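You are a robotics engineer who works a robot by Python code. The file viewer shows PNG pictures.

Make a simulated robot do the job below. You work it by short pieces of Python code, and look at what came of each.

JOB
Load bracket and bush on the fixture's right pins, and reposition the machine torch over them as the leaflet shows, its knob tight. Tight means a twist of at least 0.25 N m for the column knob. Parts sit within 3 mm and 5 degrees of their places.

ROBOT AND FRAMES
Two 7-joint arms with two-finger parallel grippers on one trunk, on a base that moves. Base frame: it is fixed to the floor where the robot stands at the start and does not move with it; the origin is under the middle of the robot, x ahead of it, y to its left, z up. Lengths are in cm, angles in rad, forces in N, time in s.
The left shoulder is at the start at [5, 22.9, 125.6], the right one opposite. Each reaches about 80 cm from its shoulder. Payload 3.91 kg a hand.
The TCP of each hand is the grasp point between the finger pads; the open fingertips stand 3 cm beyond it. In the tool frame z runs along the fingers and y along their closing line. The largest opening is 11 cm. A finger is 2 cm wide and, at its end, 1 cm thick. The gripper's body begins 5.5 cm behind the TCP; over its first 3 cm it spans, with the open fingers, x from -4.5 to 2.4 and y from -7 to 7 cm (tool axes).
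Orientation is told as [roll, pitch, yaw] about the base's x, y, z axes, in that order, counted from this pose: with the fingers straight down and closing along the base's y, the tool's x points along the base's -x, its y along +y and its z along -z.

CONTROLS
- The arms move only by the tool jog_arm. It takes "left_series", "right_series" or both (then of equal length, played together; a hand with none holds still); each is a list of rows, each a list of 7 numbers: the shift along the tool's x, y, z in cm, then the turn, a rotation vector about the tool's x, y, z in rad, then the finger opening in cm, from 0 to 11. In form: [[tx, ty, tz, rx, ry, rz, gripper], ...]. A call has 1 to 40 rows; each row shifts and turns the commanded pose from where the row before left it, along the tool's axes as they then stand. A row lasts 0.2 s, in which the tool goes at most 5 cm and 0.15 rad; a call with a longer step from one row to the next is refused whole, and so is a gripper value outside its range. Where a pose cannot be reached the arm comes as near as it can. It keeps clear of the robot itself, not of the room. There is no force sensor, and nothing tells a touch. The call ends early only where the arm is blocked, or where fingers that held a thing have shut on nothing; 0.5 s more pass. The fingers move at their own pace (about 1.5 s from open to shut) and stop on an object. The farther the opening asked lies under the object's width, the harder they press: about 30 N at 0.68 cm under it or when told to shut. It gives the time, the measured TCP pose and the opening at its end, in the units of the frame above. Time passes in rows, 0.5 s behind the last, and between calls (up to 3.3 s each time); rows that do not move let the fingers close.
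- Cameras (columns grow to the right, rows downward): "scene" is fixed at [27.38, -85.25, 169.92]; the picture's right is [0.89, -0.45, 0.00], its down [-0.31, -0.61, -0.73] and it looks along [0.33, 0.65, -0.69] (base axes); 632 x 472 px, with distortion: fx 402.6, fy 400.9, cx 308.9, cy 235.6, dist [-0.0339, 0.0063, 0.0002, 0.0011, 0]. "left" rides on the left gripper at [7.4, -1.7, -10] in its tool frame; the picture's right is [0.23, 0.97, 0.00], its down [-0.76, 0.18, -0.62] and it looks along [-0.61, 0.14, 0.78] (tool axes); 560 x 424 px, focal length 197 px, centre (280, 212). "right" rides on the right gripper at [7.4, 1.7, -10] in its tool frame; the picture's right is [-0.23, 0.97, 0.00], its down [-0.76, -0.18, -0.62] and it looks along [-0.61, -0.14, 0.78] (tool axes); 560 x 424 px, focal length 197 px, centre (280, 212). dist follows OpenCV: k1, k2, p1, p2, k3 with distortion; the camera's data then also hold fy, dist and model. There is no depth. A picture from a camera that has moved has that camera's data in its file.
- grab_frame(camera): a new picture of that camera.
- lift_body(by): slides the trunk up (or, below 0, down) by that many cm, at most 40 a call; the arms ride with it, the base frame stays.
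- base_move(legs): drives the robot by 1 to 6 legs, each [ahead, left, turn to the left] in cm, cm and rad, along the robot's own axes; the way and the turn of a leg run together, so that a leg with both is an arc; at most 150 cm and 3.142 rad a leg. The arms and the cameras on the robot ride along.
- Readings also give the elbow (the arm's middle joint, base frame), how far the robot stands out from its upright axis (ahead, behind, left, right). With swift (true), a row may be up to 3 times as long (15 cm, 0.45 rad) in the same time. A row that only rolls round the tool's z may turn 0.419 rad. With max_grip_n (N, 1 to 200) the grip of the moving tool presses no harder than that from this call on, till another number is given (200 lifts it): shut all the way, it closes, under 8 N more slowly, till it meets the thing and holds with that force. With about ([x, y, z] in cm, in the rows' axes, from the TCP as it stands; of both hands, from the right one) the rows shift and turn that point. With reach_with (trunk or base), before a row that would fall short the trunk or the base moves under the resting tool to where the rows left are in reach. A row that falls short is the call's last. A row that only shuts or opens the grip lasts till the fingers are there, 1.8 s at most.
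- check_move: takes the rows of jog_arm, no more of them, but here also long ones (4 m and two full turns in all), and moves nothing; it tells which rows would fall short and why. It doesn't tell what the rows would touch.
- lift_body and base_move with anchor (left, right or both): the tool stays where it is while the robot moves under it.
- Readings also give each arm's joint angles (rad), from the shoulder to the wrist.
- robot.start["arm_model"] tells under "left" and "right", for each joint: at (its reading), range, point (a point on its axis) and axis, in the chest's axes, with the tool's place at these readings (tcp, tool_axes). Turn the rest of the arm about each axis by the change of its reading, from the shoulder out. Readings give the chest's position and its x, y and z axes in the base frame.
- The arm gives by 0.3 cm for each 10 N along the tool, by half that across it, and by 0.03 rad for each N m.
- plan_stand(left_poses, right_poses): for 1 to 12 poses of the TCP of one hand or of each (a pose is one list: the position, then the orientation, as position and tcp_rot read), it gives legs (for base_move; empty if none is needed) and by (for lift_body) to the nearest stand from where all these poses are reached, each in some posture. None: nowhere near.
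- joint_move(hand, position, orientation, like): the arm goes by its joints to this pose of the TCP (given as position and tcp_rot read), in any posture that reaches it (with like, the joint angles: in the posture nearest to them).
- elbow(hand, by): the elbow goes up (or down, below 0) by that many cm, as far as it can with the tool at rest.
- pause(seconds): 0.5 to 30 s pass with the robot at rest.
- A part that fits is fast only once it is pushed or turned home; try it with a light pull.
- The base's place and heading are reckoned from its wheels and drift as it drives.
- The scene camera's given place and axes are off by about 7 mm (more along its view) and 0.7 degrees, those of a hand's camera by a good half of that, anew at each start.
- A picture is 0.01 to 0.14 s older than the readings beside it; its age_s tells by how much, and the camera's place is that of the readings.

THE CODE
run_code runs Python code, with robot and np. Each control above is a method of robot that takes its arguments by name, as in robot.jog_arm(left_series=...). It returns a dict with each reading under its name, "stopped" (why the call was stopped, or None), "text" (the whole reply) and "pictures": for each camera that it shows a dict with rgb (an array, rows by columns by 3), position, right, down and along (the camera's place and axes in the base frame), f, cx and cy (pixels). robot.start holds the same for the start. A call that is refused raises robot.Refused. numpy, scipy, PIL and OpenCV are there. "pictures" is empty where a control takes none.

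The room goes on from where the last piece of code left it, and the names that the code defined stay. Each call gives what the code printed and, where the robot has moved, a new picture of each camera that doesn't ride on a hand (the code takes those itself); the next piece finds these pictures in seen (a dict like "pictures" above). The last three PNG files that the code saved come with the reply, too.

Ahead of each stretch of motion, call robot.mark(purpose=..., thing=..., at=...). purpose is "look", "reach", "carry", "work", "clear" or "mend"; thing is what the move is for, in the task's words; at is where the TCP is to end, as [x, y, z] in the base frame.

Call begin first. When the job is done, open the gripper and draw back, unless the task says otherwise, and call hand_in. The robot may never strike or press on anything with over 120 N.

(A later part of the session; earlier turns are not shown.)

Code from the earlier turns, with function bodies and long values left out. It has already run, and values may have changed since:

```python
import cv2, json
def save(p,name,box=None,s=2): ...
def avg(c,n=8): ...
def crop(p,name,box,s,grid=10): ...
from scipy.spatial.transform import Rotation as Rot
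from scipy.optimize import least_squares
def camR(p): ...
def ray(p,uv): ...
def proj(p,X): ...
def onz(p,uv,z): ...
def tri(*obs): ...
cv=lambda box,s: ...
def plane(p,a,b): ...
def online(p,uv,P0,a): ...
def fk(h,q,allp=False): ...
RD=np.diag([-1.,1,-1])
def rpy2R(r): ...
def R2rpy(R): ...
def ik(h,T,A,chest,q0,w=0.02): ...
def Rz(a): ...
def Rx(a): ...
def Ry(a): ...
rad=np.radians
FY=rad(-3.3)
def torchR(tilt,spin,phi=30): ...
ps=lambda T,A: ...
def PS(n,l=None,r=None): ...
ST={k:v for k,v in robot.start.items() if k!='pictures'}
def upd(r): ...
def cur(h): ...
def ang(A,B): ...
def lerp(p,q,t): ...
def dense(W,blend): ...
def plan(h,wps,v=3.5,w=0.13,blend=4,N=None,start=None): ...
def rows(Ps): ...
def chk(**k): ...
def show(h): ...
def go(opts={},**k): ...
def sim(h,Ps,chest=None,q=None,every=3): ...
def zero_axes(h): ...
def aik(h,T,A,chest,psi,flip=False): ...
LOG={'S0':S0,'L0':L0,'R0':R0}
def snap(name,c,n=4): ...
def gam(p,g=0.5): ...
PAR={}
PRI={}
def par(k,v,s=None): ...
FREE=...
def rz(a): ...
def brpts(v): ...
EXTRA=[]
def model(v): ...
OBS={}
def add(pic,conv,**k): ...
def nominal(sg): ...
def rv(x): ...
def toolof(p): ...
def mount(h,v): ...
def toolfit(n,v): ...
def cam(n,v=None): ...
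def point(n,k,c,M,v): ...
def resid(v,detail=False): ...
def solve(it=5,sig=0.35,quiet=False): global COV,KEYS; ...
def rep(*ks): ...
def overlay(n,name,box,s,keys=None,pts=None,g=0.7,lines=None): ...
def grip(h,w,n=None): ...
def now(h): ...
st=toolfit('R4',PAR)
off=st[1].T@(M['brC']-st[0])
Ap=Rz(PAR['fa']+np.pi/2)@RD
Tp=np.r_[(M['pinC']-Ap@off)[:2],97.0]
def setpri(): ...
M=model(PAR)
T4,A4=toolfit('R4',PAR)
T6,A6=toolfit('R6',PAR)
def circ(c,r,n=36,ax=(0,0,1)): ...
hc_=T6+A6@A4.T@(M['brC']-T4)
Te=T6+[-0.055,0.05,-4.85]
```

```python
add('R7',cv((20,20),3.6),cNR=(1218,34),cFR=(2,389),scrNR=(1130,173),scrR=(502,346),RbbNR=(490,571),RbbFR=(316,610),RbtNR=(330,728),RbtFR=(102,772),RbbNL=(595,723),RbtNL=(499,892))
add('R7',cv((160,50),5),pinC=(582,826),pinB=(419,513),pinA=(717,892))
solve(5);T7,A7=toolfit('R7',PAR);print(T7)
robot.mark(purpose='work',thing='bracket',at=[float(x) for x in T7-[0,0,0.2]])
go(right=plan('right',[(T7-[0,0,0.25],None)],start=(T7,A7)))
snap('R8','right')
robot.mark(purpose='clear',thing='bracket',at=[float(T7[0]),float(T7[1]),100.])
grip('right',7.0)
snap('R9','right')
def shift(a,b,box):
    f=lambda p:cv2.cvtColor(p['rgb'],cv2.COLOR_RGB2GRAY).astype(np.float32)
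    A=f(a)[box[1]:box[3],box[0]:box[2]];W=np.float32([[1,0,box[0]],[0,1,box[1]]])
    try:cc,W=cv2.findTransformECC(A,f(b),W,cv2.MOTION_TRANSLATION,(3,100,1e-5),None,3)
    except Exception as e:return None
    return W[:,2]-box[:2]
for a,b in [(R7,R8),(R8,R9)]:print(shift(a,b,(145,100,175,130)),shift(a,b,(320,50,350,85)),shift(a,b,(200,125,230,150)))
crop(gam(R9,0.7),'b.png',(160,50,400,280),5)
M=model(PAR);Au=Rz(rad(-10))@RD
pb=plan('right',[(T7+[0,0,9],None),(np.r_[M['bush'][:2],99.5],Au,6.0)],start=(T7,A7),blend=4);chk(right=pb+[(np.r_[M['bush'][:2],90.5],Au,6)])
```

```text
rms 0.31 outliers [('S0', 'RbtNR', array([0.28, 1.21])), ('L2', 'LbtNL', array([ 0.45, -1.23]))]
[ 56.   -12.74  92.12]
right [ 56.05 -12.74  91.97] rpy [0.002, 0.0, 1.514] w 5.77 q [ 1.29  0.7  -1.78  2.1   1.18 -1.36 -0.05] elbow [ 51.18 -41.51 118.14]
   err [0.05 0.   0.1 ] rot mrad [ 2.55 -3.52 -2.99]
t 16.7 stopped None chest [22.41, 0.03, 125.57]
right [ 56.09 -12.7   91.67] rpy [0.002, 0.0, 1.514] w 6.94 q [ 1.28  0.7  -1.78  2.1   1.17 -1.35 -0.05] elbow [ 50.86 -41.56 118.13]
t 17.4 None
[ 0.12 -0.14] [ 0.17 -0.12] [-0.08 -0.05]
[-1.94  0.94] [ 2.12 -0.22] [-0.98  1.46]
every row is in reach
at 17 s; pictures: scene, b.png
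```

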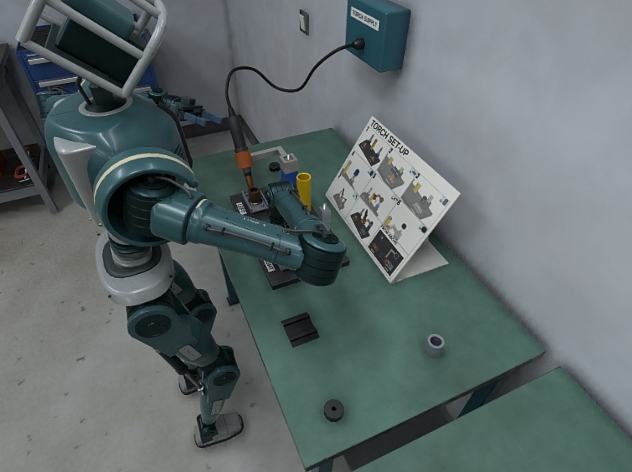

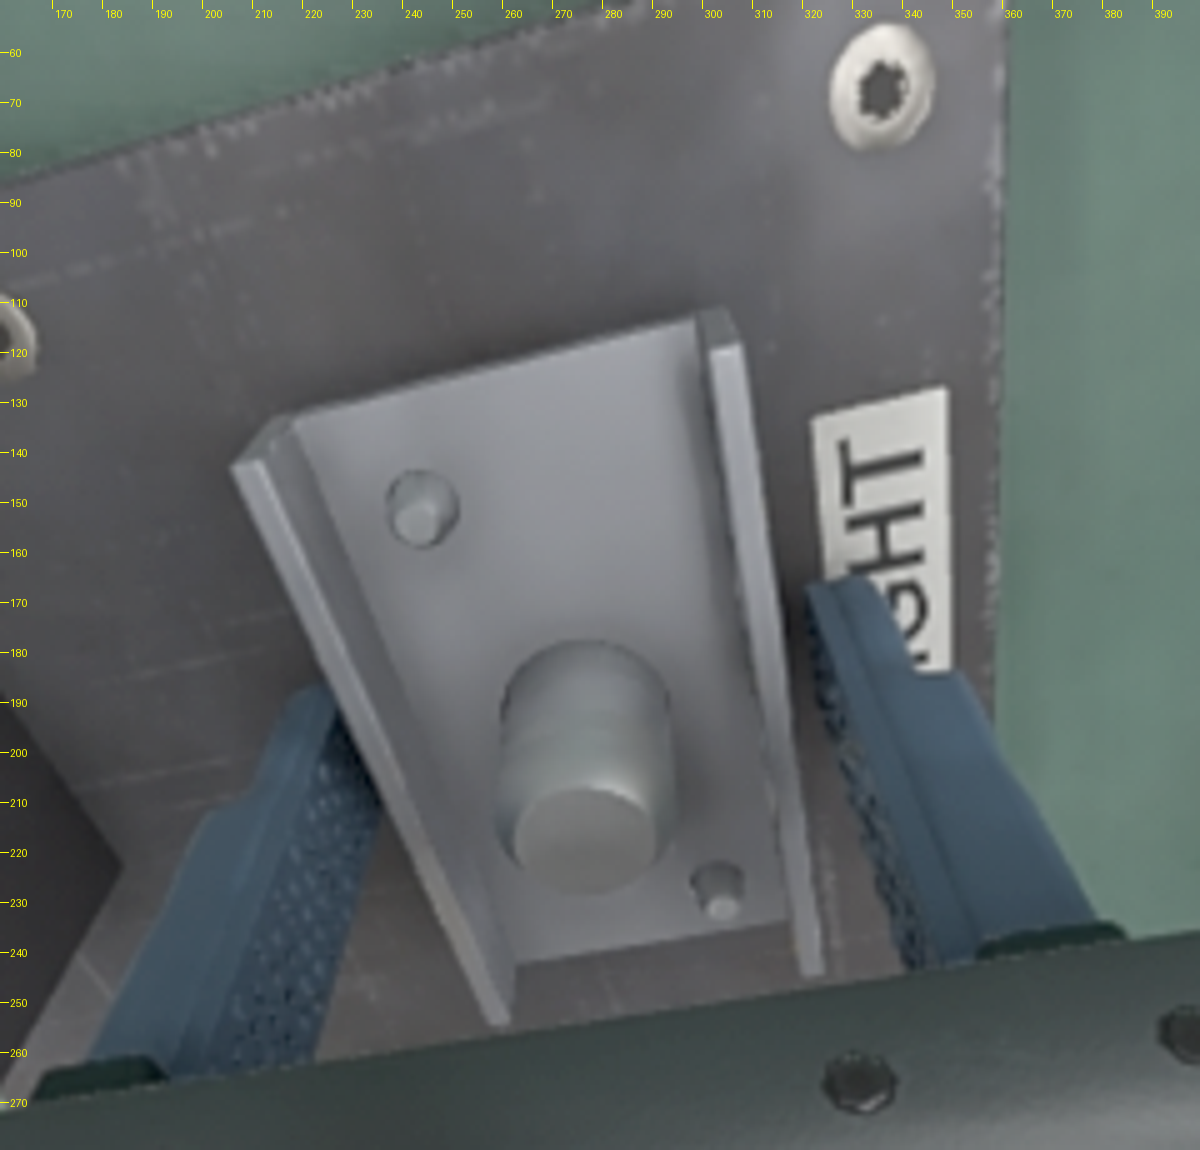

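```python
def est(h):
    a=now(h);b=cur(h);return lerp((a[0],a[1],0),(b[0],b[1],0),0.5)[:2]
st=(T7-[0,0,0.33],A7)
Th=np.r_[M['bush'][:2],98.0]
pb=plan('right',[(st[0]+[0,0,9.5],None),(Th+[0,0,2],Au,6.0),(Th,Au,6.0)],start=st,blend=[4,3])
robot.mark(purpose='reach',thing='bush',at=[float(Th[0]),float(Th[1]),90.8])
go(right=pb)
snap('R10','right');snap('S10','scene')
overlay('R10','a.png',(190,100,370,260),7,pts=np.vstack([circ(M['bush'],1.75),circ(M['bush'],1.22),circ(np.r_[M['bush'][:2],86.03],1.75)]),keys=['f_pp','f_pm','f_mm'])
save(R10,'b.png',None,2)
```

```text
right [ 74.81 -53.82  98.17] rpy [0.008, -0.004, -0.181] w 6.04 q [ 1.4   0.98 -1.57  0.84  1.6  -1.4   0.03] elbow [ 45.95 -47.5  122.29]
   err [-0.21 -0.09  0.17] rot mrad [ 7.17 -5.35 -6.45]
t 21.5 stopped None chest [22.4, -0.03, 125.55]
at 22 s; pictures: scene, a.png, b.png
```

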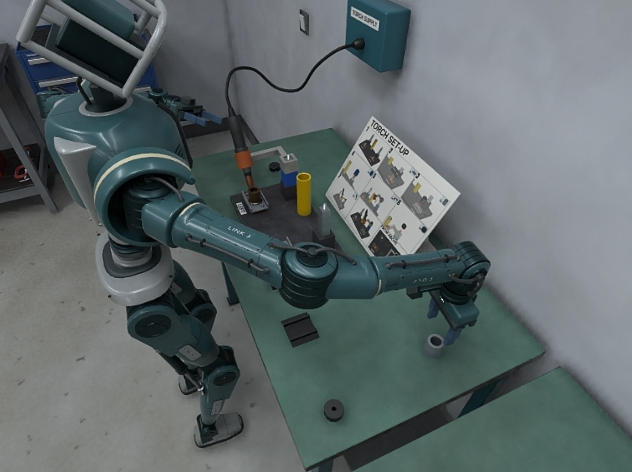

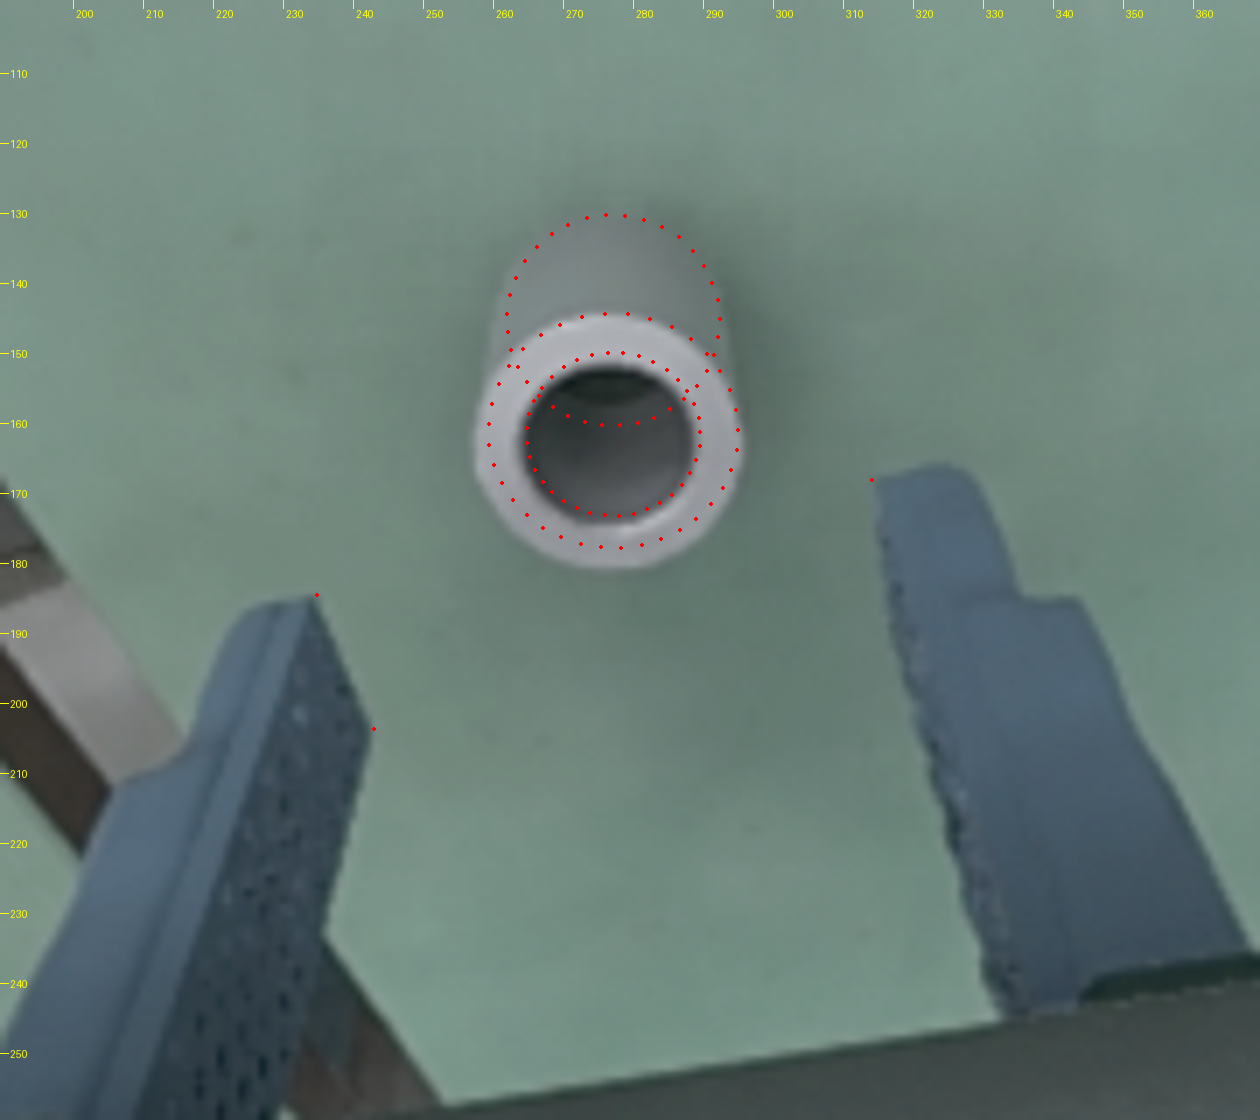

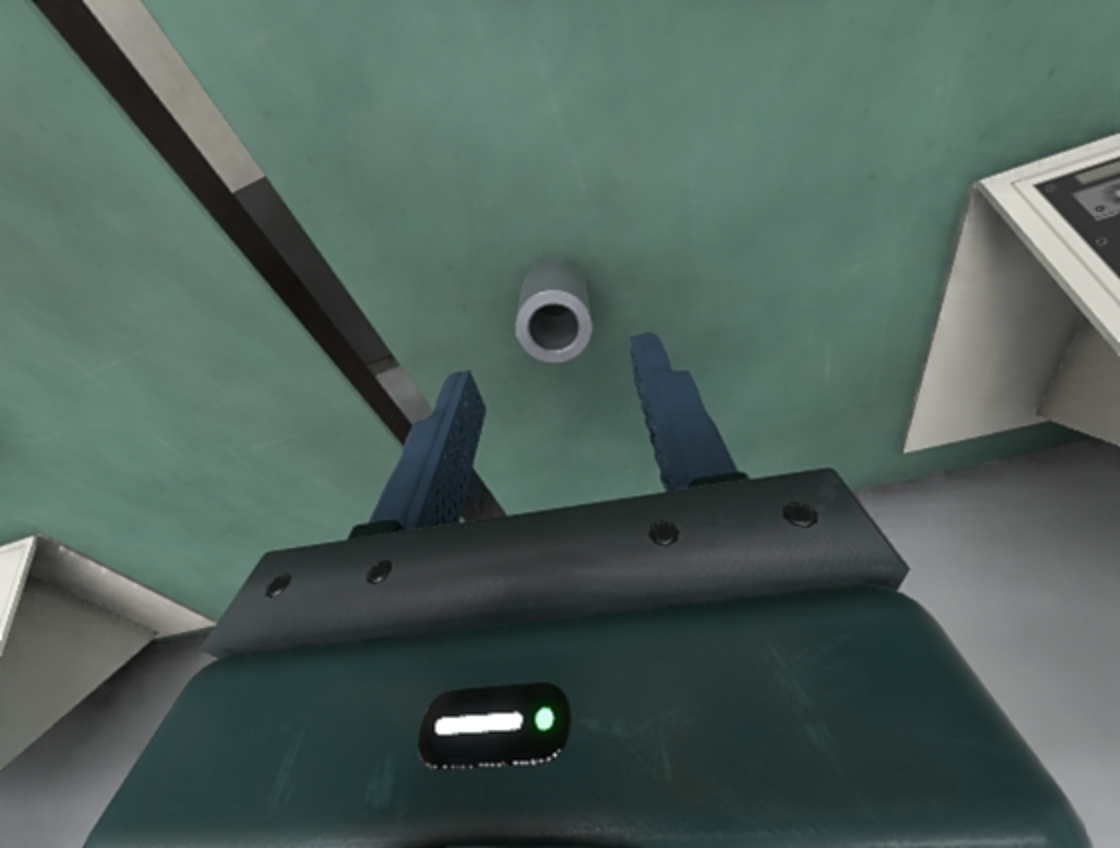

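```python
add('R10',cv((190,100),7),bush=(609,446),f_pp=(873,479),f_pm=(315,595),f_mm=(373,728))
setpri();solve(5);M=model(PAR);print(M['bush'])
st=toolfit('R10',PAR);print(st[0],R2rpy(st[1]).round(4).tolist(),R2rpy(toolof(R10)[1]).round(4).tolist())
Tg=np.r_[M['bush'][:2],90.6]
robot.mark(purpose='reach',thing='bush',at=[float(x) for x in Tg])
go(right=plan('right',[(Tg+[0,0,4],Au,5.4),(Tg,Au,5.2)],v=2.2,start=st))
snap('R11','right')
grip('right',0)
snap('R12','right')
crop(gam(R11,.7),'a.png',(210,140,350,270),7);crop(gam(R12,.7),'b.png',(210,140,350,270),7)
```

```text
rms 0.307 outliers [('S0', 'RbtNR', array([0.26, 1.23])), ('L2', 'LbtNL', array([ 0.45, -1.26]))]
[ 75.05 -53.83  90.33]
[ 74.79 -53.76  98.23] [0.0081, -0.0037, -0.1814] [0.0081, -0.0036, -0.1817]
right [ 75.1  -53.88  90.46] rpy [0.002, 0.001, -0.175] w 5.17 q [ 1.23  0.87 -1.54  0.65  1.62 -1.26 -0.06] elbow [ 47.97 -45.26 118.33]
   err [ 0.05 -0.05 -0.14] rot mrad [ 2.14  0.64 -0.47]
t 23.2 stopped None chest [22.41, -0.03, 125.55]
right [ 75.04 -53.9   90.62] rpy [-0.007, 0.001, -0.175] w 0.0 q [ 1.23  0.87 -1.54  0.65  1.61 -1.26 -0.06] elbow [ 47.97 -45.26 118.33]
t 24.1 None
at 24 s; pictures: scene, a.png, b.png
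```

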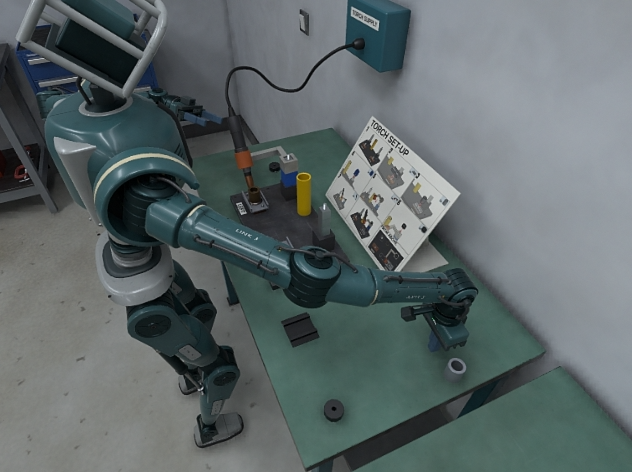

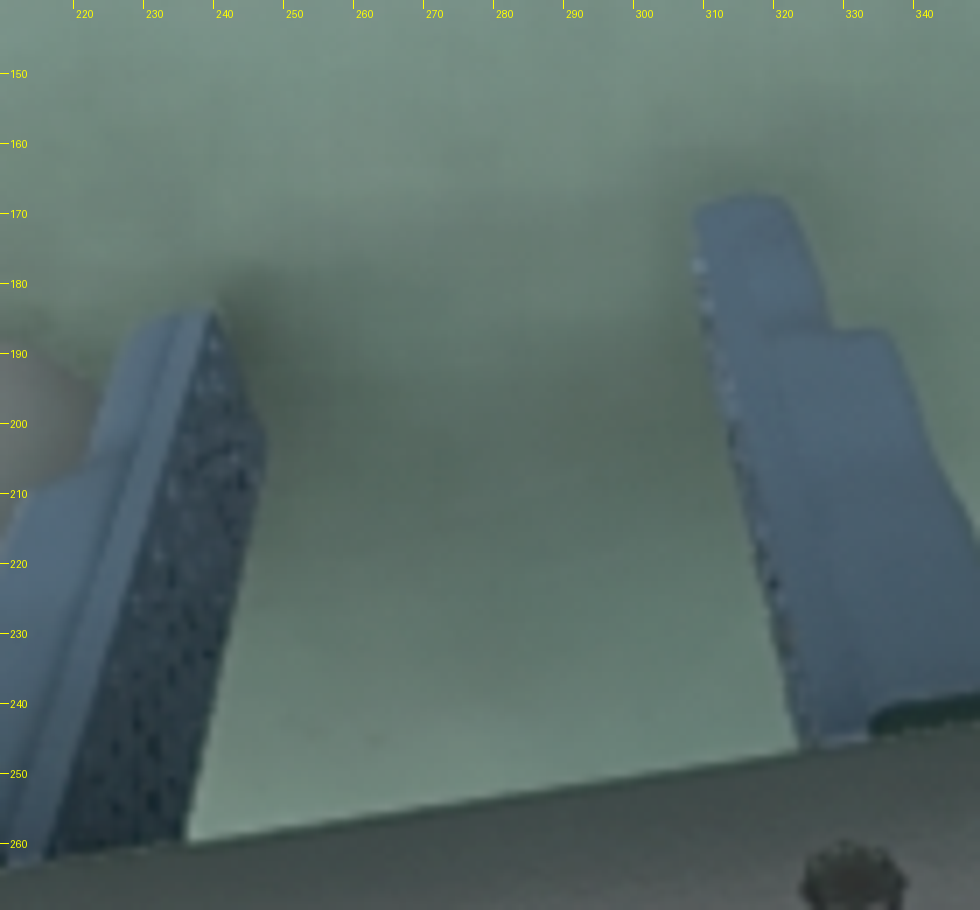

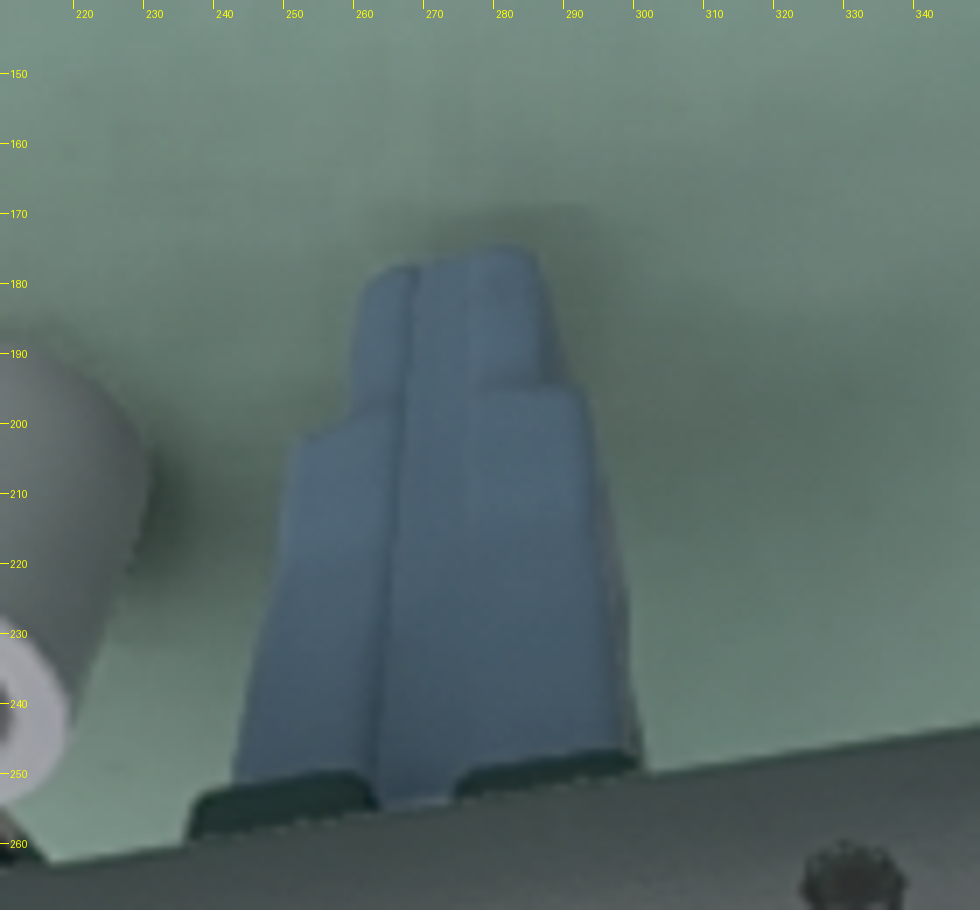

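```python
snap('S12','scene');snap('R13','right')
crop(gam(S12,.7),'a.png',(390,300,510,410),9);crop(gam(R13,.7),'b.png',(140,140,320,290),6)
print(shift(R12,R13,(190,190,235,250)))
```

```text
[-0.14 -0.17]
at 24 s; pictures: a.png, b.png
```

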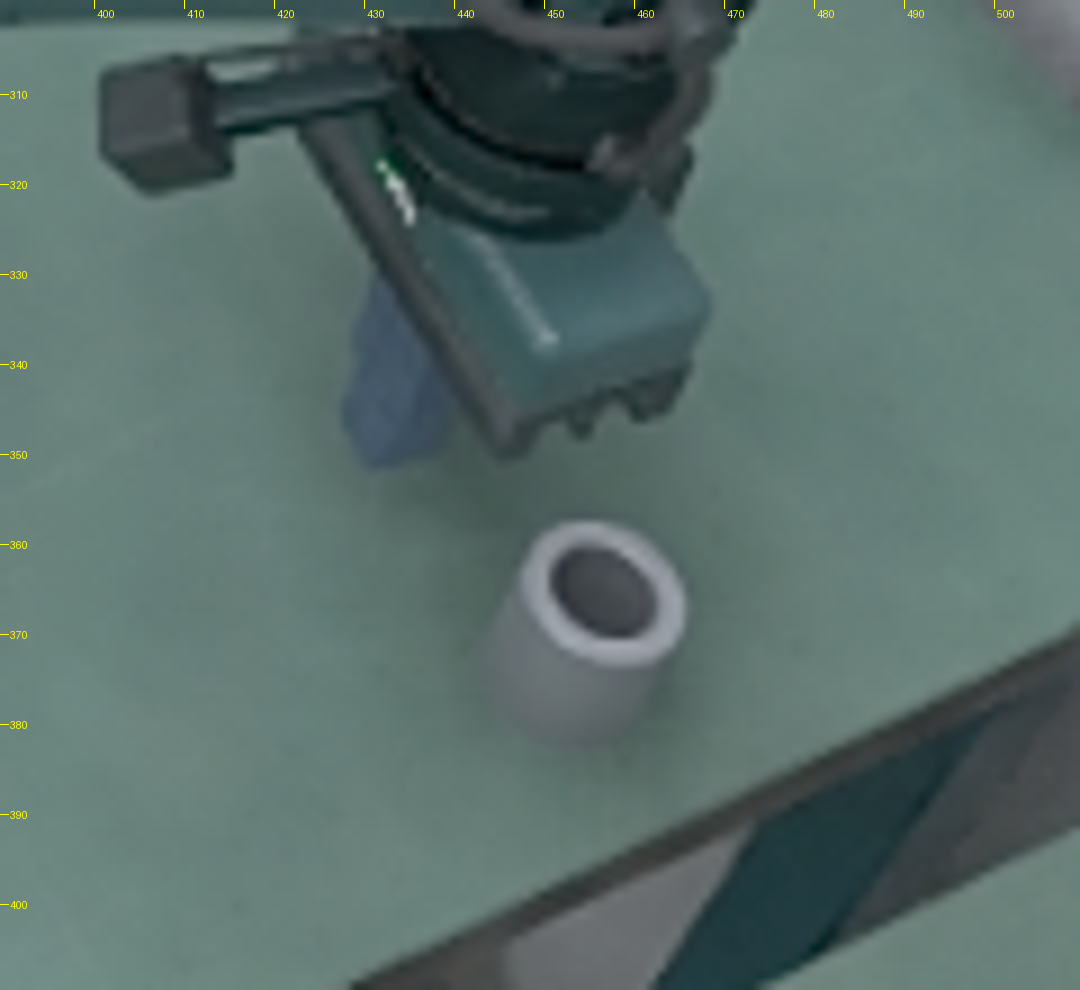

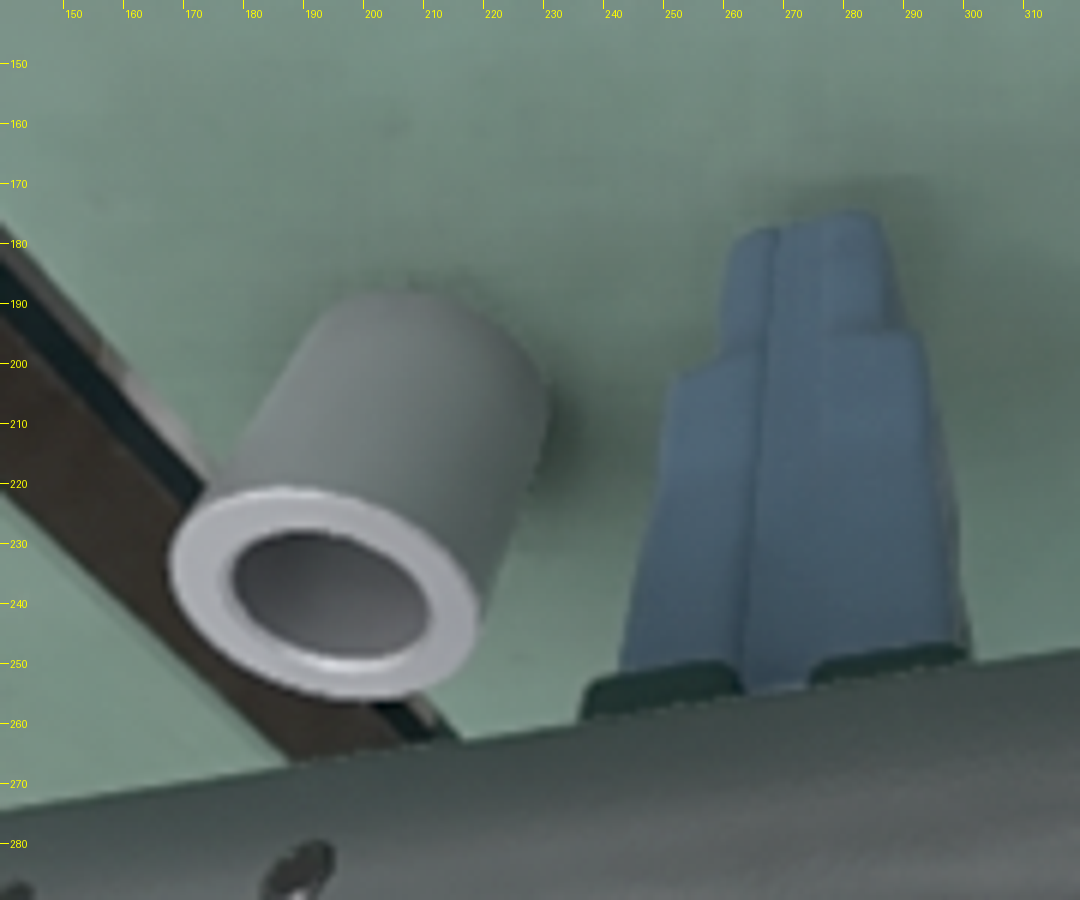

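```python
from scipy.ndimage import map_coordinates,gaussian_filter
def edgepts(c,X,Tn,rng=2.5,thr=4,sig=0.6):
    # X: 3D samples, Tn: 3D tangents -> subpixel edge pixels along the normals
    im=gaussian_filter(255*(c['rgb']/255.)**0.8,(sig,sig,0));u=proj(c,X);t=proj(c,X+0.01*Tn)-u;t/=np.linalg.norm(t,axis=1)[:,None];n=np.c_[-t[:,1],t[:,0]]
    s=np.arange(-rng-0.5,rng+0.51,0.125);out=[]
    for i in range(len(u)):
        q=u[i]+s[:,None]*n[i]-0.5
        if q.min()<1 or q[:,0].max()>im.shape[1]-2 or q[:,1].max()>im.shape[0]-2:continue
        pr=np.array([map_coordinates(im[...,k],[q[:,1],q[:,0]],order=3,prefilter=False) for k in range(3)])
        gr=np.linalg.norm(pr[:,8:]-pr[:,:-8],axis=0)/1.7;j=np.argmax(gr)
        if gr[j]>thr and 0<j<len(gr)-1:out.append((i,u[i]+s[j+4]*n[i],n[i],gr[j]))
    return out
def fitcirc(c,C,r,sel=None,rng=2.5,fixr=False,thr=4):
    C=np.array(C,float)
    for it in range(3):
        X=circ(C,r,72);Tn=np.cross([0,0,1],X-C)
        if sel is not None:m=np.array([sel((x-C)/r) for x in X]);X=X[m];Tn=Tn[m]
        E=edgepts(c,X,Tn,rng if it==0 else 1.5,thr);Q=np.array([onz(c,e[1],C[2]) for e in E])
        s=least_squares(lambda p:np.r_[np.linalg.norm(Q[:,:2]-p[:2],axis=1)-(r if fixr else p[2]),1e-6*(p[2]-r)],[C[0],C[1],r],loss='cauchy',f_scale=0.02)
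        C[:2]=s.x[:2];r=r if fixr else s.x[2]
    return C,round(r,3),len(Q),round(float(np.median(np.abs(s.fun))),3)
c13=cam('R13');X,e=tri((cam('S12'),cv((390,300),9)(604,592)),(c13,cv((140,140),6)(327,597)));print(X,e)
print(fitcirc(cam('R10'),M['bush'],1.87))
Cb,*o=fitcirc(c13,onz(c13,cv((140,140),6)(327,597),90.33),1.87);print(Cb,o)
st=est('right');print(st[0],R2rpy(st[1]).round(4).tolist())
for tilt,yaw in [(20,-30),(25,-30)]:
    Au=Rz(rad(yaw))@Ry(-rad(tilt))@RD
    Tg=np.r_[Cb[:2],88.9]-1.7*Au[:,2]
    pb=plan('right',[(st[0]+[-1.5,0,6.5],None,3),(Tg-7*Au[:,2],Au,7.0)],start=st,blend=3,v=2.5,w=0.1)
    print(Tg,len(pb));chk(right=pb+[(Tg,Au,7)]);print(aik('right',Tg,Au,ST['chest position'],0))
```

```text
[ 75.08 -60.71  90.54] [ 0.42 -0.4  -0.72 -1.51]
(array([ 75.11, -53.86,  90.33]), np.float64(1.893), 72, 0.013)
[ 75.46 -61.03  90.33] [np.float64(1.938), 72, 0.019]
[ 75.07 -53.94  90.61] [-0.0073, 0.0005, -0.1742]
[ 74.95 -60.74  90.5 ] 10
every row is in reach
(array([ 1.02,  1.  , -1.21,  0.74,  1.36, -0.95,  0.27]), np.float64(0.7058642701157211), array([ 41.72, -49.07, 116.79]))
[ 74.83 -60.68  90.44] 11
every row is in reach
(array([ 0.94,  1.05, -1.15,  0.85,  1.27, -0.86,  0.36]), np.float64(0.819447802308375), array([ 39.94, -49.85, 116.43]))
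at 24 s; pictures: scene
```

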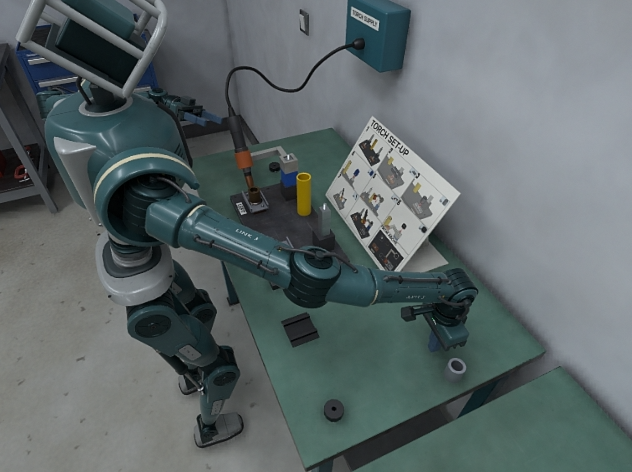

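```python
Cb=np.array([75.2,-60.85,90.33]);Au=Rz(rad(-30))@Ry(-rad(20))@RD
Tg=np.r_[Cb[:2],88.9]-1.7*Au[:,2]
robot.mark(purpose='mend',thing='bush',at=[float(x) for x in Tg])
pb=plan('right',[(st[0]+[-1.5,0,6.0],None,3),(Tg-6*Au[:,2],Au,7.0)],start=st,blend=3,v=2.5,w=0.1)
go(right=pb)
snap('R14','right');c=cam('R14');Cb2,*o=fitcirc(c,Cb,1.9,rng=4);print(Cb2,o,c['T'])
overlay('R14','a.png',(190,100,370,260),6,pts=np.vstack([circ(Cb2,1.9),circ(np.r_[Cb2[:2],86.03],1.9)]),keys=['f_pp','f_pm','f_mm'])
```

```text
right [ 73.02 -59.45  96.04] rpy [0.003, -0.352, -0.527] w 7.06 q [ 1.29  1.24 -1.57  1.15  1.43 -0.97  0.5 ] elbow [ 38.84 -51.74 122.16]
   err [ 0.1   0.08 -0.1 ] rot mrad [ 0.97 -3.95 -2.37]
t 26.5 stopped None chest [22.42, -0.03, 125.55]
[ 75.32 -60.92  90.33] [np.float64(1.904), 71, 0.015] [ 72.94 -59.57  96.02]
at 27 s; pictures: scene, a.png
```

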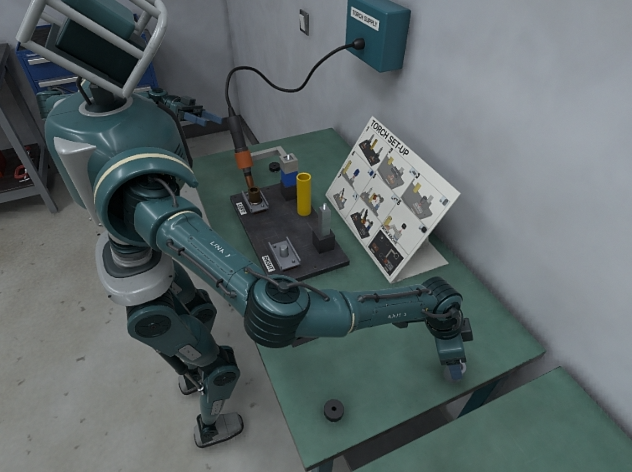

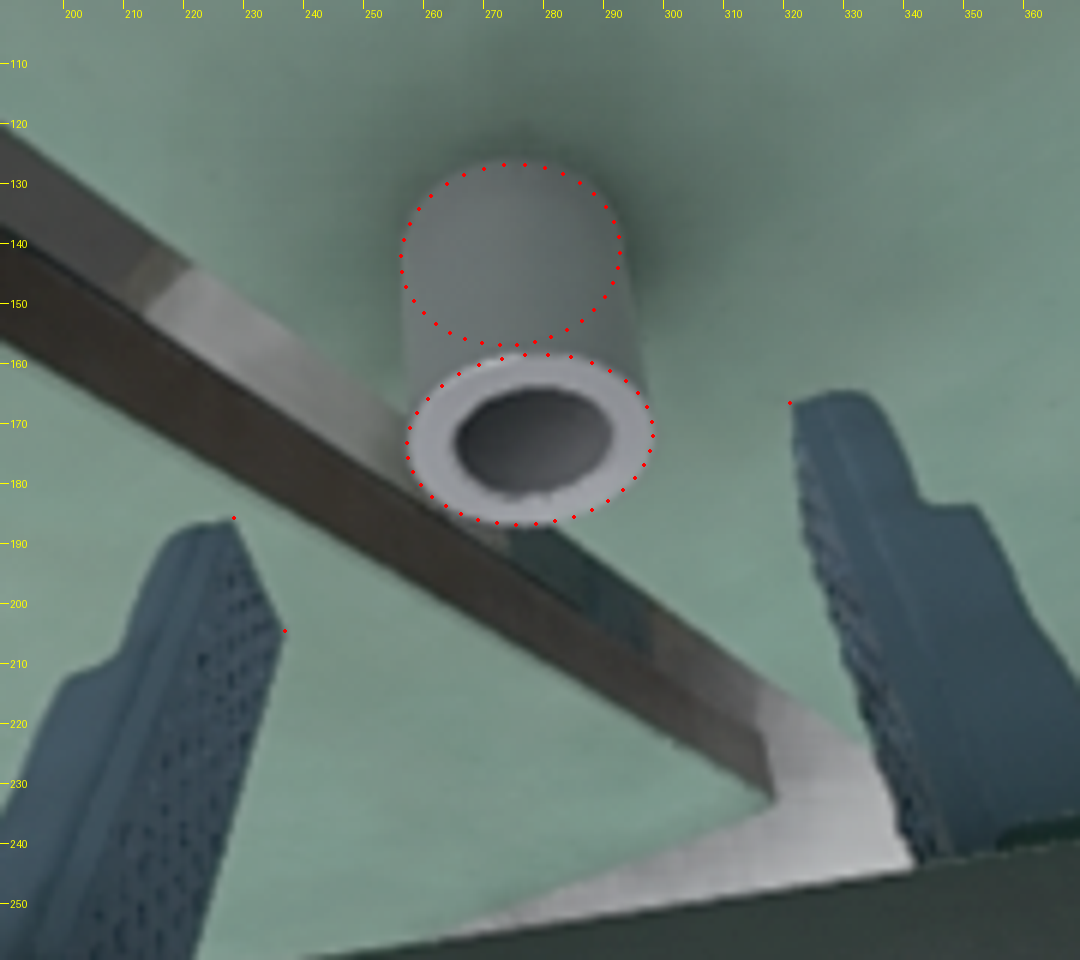

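```python
Tg=np.r_[Cb2[:2],89.05]-1.7*Au[:,2]
robot.mark(purpose='reach',thing='bush',at=[float(x) for x in Tg])
go(right=plan('right',[(Tg,Au,6.4)],start=(c['T'],c['A']),v=2))
snap('R15','right');c=cam('R15');Cb3,*o=fitcirc(c,Cb2,1.9,rng=4);print(Cb3,o,c['T'],c['A'].T@(Cb3-c['T']))
if o[1]>50 and o[2]<0.04 and np.linalg.norm(Cb3-Cb2)<0.5:
    grip('right',0);snap('R16','right');c=cam('R16');Cb4,*o=fitcirc(c,Cb3,1.9,rng=3);print(Cb4,o,c['T'],c['A'].T@(Cb4-c['T']))
    overlay('R16','a.png',(190,110,370,270),6,pts=np.vstack([circ(Cb4,1.9),circ(np.r_[Cb4[:2],86.03],1.9)]))
else:save(R15,'a.png')
```

```text
right [ 74.84 -60.64  90.54] rpy [-0.005, -0.352, -0.521] w 6.45 q [ 1.18  1.09 -1.56  0.89  1.5  -0.86  0.38] elbow [ 42.3  -49.56 119.15]
   err [ 0.03 -0.01 -0.11] rot mrad [-5.53 -0.2   0.88]
t 28.0 stopped None chest [22.41, -0.03, 125.55]
[ 75.34 -61.02  90.33] [np.float64(1.908), 64, 0.021] [ 74.65 -60.63  90.56] [-0.66  0.01  0.49]
right [ 74.84 -60.65  90.56] rpy [-0.005, -0.352, -0.521] w 3.73 q [ 1.18  1.09 -1.56  0.89  1.5  -0.86  0.38] elbow [ 42.3  -49.56 119.15]
t 28.7 None
[ 75.32 -61.05  90.33] [np.float64(1.889), 61, 0.014] [ 74.66 -60.62  90.58] [-0.66 -0.04  0.5 ]
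at 29 s; pictures: scene, a.png
```

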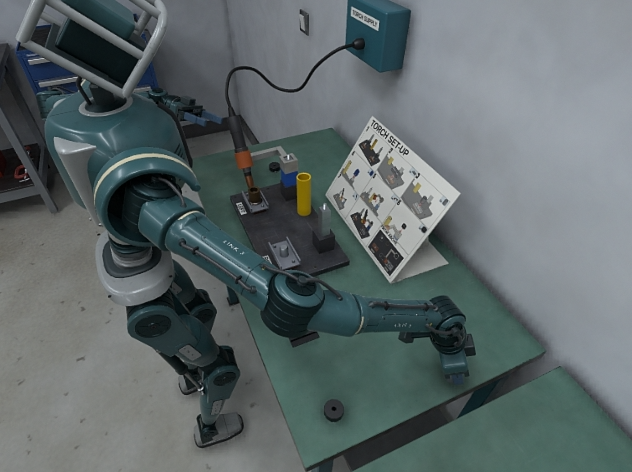

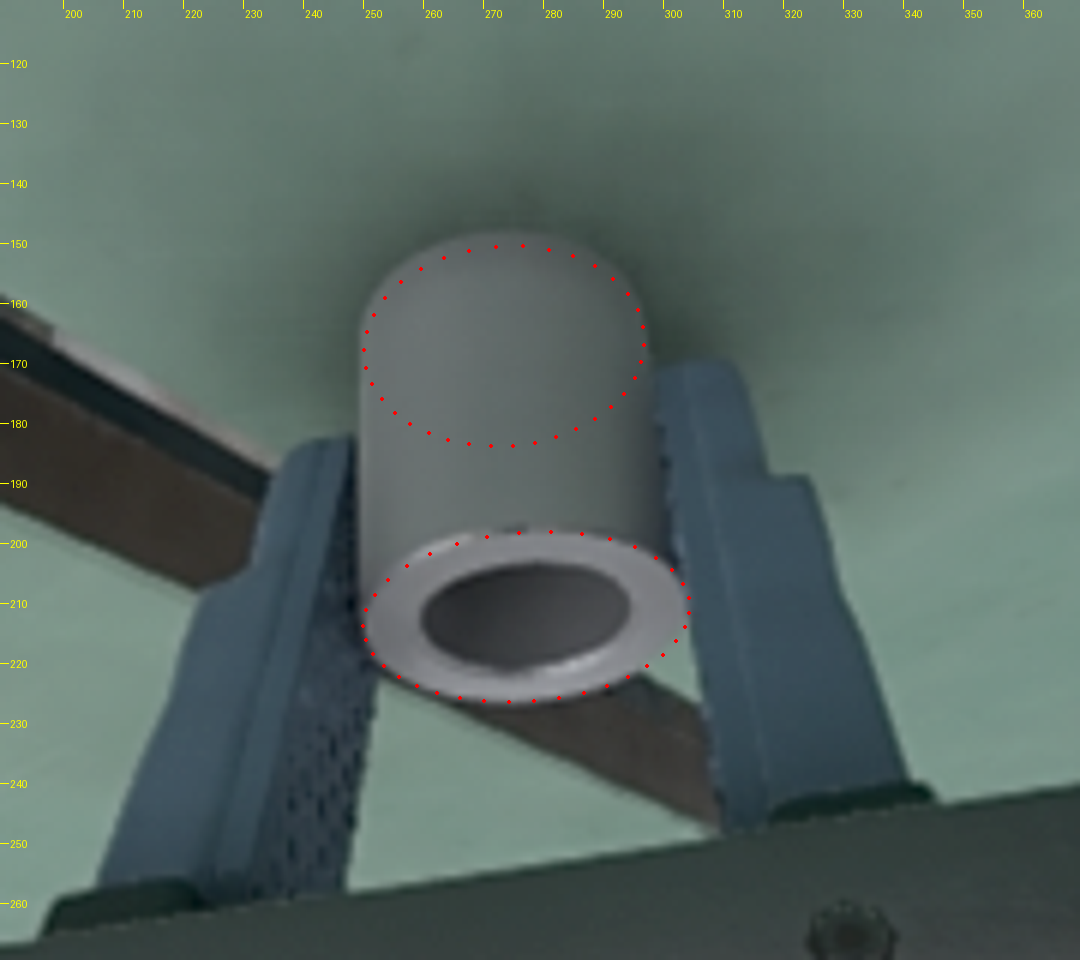

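```python
EDG={}
def reg(pic):
    if pic not in OBS:add(pic,None)
def curve(spec,t,n,c,M,v):
    if spec[0]=='c':
        C=point(n,spec[1],c,M,v);r=v[spec[2]] if isinstance(spec[2],str) else spec[2]
        return C+r*np.c_[np.cos(t),np.sin(t),0*t]
    a=point(n,spec[1],c,M,v);b=point(n,spec[2],c,M,v);return a+t[:,None]*(b-a)
def addedge(n,spec,t=None,rng=2.5,thr=4):
    reg(n);c=cam(n);M=model(PAR)
    if t is None:t=np.linspace(0,2*np.pi,24,endpoint=False) if spec[0]=='c' else np.linspace(0.15,0.85,6)
    t=np.array(t);X=curve(spec,t,n,c,M,PAR);Tn=curve(spec,t+1e-3,n,c,M,PAR)-X;Tn/=np.linalg.norm(Tn,axis=1)[:,None]
    E=edgepts(c,X,Tn,rng,thr)
    if E:EDG.setdefault(n,{})[spec]=(t[[e[0] for e in E]],np.array([e[1] for e in E]),np.array([e[2] for e in E]))
    return len(E)
def resid(v,detail=False):
    M=model(v);out=[];det=[]
    for n,d in OBS.items():
        c=cam(n,v)
        if d:
            e=proj(c,[point(n,k,c,M,v) for k in d])-np.array(list(d.values()));out.append(e.ravel())
            if detail:det+=[(n,k,x) for k,x in zip(d,e)]
        for spec,(t,u,nn) in EDG.get(n,{}).items():
            e=((proj(c,curve(spec,t,n,c,M,v))-u)*nn).sum(1);out.append(e*0.8)
            if detail:det.append((n,spec,np.array([np.median(np.abs(e))])))
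    return det if detail else np.concatenate(out)
def free(k,X,s=5):
    FREE[k]=X
    for i in range(3):par(k+str(i),X[i],s)
free('bushN',[75.2,-60.9,90.45]);par('rbush',1.9,0.05)
def ex1(v,M):M['bushNb']=np.r_[M['bushN'][:2],v['fz']-v['pt']];M['bushb']=np.r_[M['bush'][:2],v['fz']-v['pt']];M['bushN'][2]=M['bush'][2]
EXTRA.append(ex1)
PAR['bushN0'],PAR['bushN1']=75.3,-60.97
for n in ['R14','R15']:
    print(addedge(n,('c','bushN','rbush')),addedge(n,('c','bushNb','rbush'),rad(150)+np.linspace(-1.2,1.2,12),rng=3.5,thr=1.5))
print(addedge('R13',('c','bushN','rbush')),addedge('R10',('c','bush','rbush')))
add('S12',cv((390,300),9),bushN=(604,592))
setpri();solve(5);M=model(PAR);print(M['bushN'],M['bushNb']);rep('rbush','right0','right1','right2')
c=cam('R15');print(c['T'],c['A'].T@(M['bushN']-c['T']),c['A'].T@(M['bushNb']-c['T']))
overlay('R15','a.png',(190,110,370,270),6,pts=np.vstack([circ(M['bushN'],1.9),circ(M['bushNb'],1.9)]))
```

```text
24 12
21 12
24 24
rms 0.292 outliers [('S0', 'RbtNR', array([0.23, 1.29])), ('L2', 'LbtNL', array([ 0.39, -1.28]))]
[ 75.23 -60.8   90.44] [ 75.23 -60.8   86.04]
rbush=1.886(0.008) right0=0.474(0.037) right1=0.354(0.023) right2=-0.201(0.064)
[ 74.75 -60.58  90.55] [-0.46  0.04  0.28] [1.06 0.06 4.41]
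at 29 s; pictures: a.png
```

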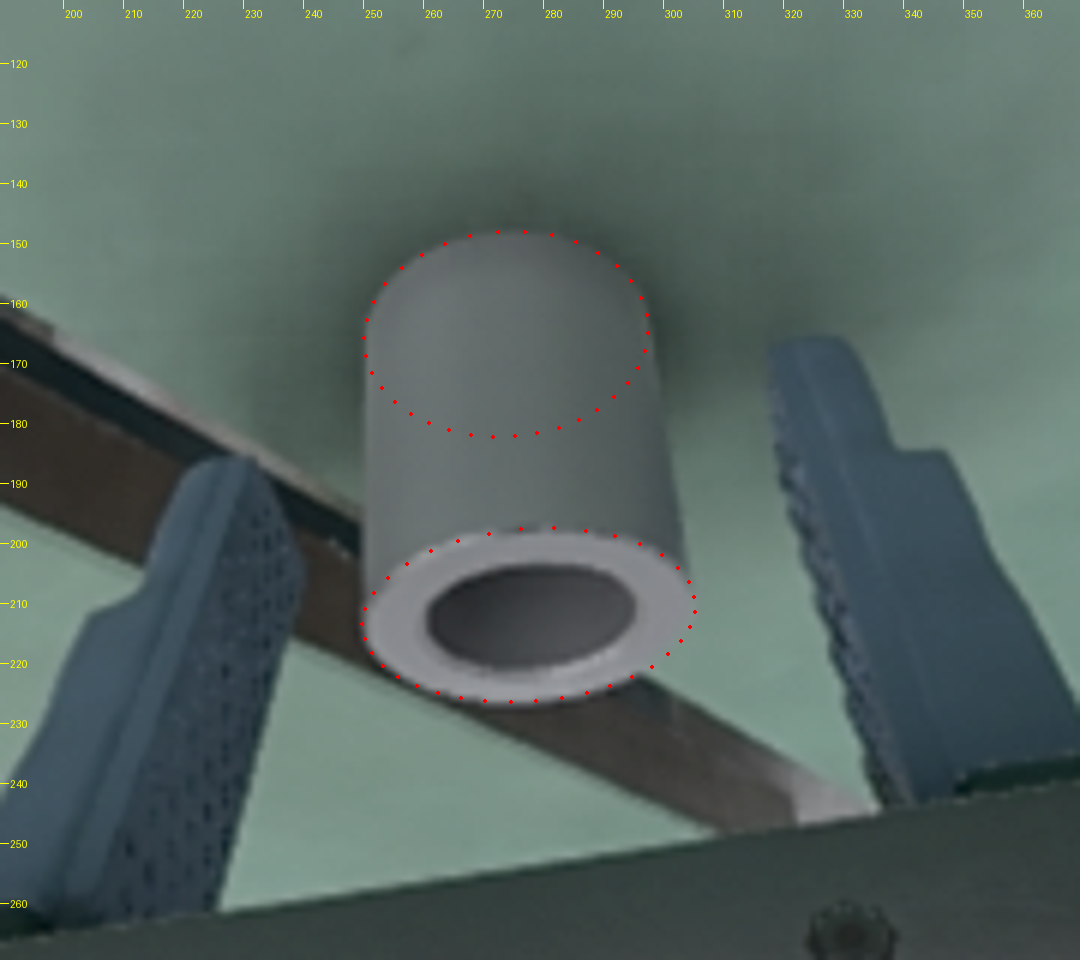

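```python
st=(c['T'],c['A']);bb=np.array([1.06,0.0,4.41]);bt=np.array([-0.46,0,0.28])
Ap=Rz(FY)@Ry(-rad(20.2))@RD
Tp=np.r_[M['pinC'][:2],93.8]-Ap@bb
robot.mark(purpose='carry',thing='bush',at=[float(Tp[0]),float(Tp[1]),float(Tp[2]-4.4)])
pb=plan('right',[(st[0]+[-1,1,9],None),(Tp+[0,0,2],Ap),(Tp,Ap)],start=st,blend=[5,3]);chk(right=pb)
go(right=pb)
snap('R17','right');snap('S17','scene');c=cam('R17')
overlay('R17','a.png',(100,20,440,280),4.5,keys=[k for k in M if k[:3] in('pin','scr','cNR','cFR','Rbb','Rbt','Rct')],pts=np.vstack([circ(c['T']+c['A']@bb,1.9),circ(c['T']+c['A']@bt,1.9)]))
```

```text
every row is in reach
right [ 55.52 -12.88  98.48] rpy [0.005, -0.353, -0.057] w 3.73 q [ 1.29  0.75 -1.7   2.41  0.85 -1.57  1.75] elbow [ 50.42 -42.39 118.74]
   err [ 0.09 -0.08  0.18] rot mrad [ 4.66 -0.71  2.32]
t 33.0 stopped None chest [22.41, -0.06, 125.52]
at 33 s; pictures: scene, a.png
```

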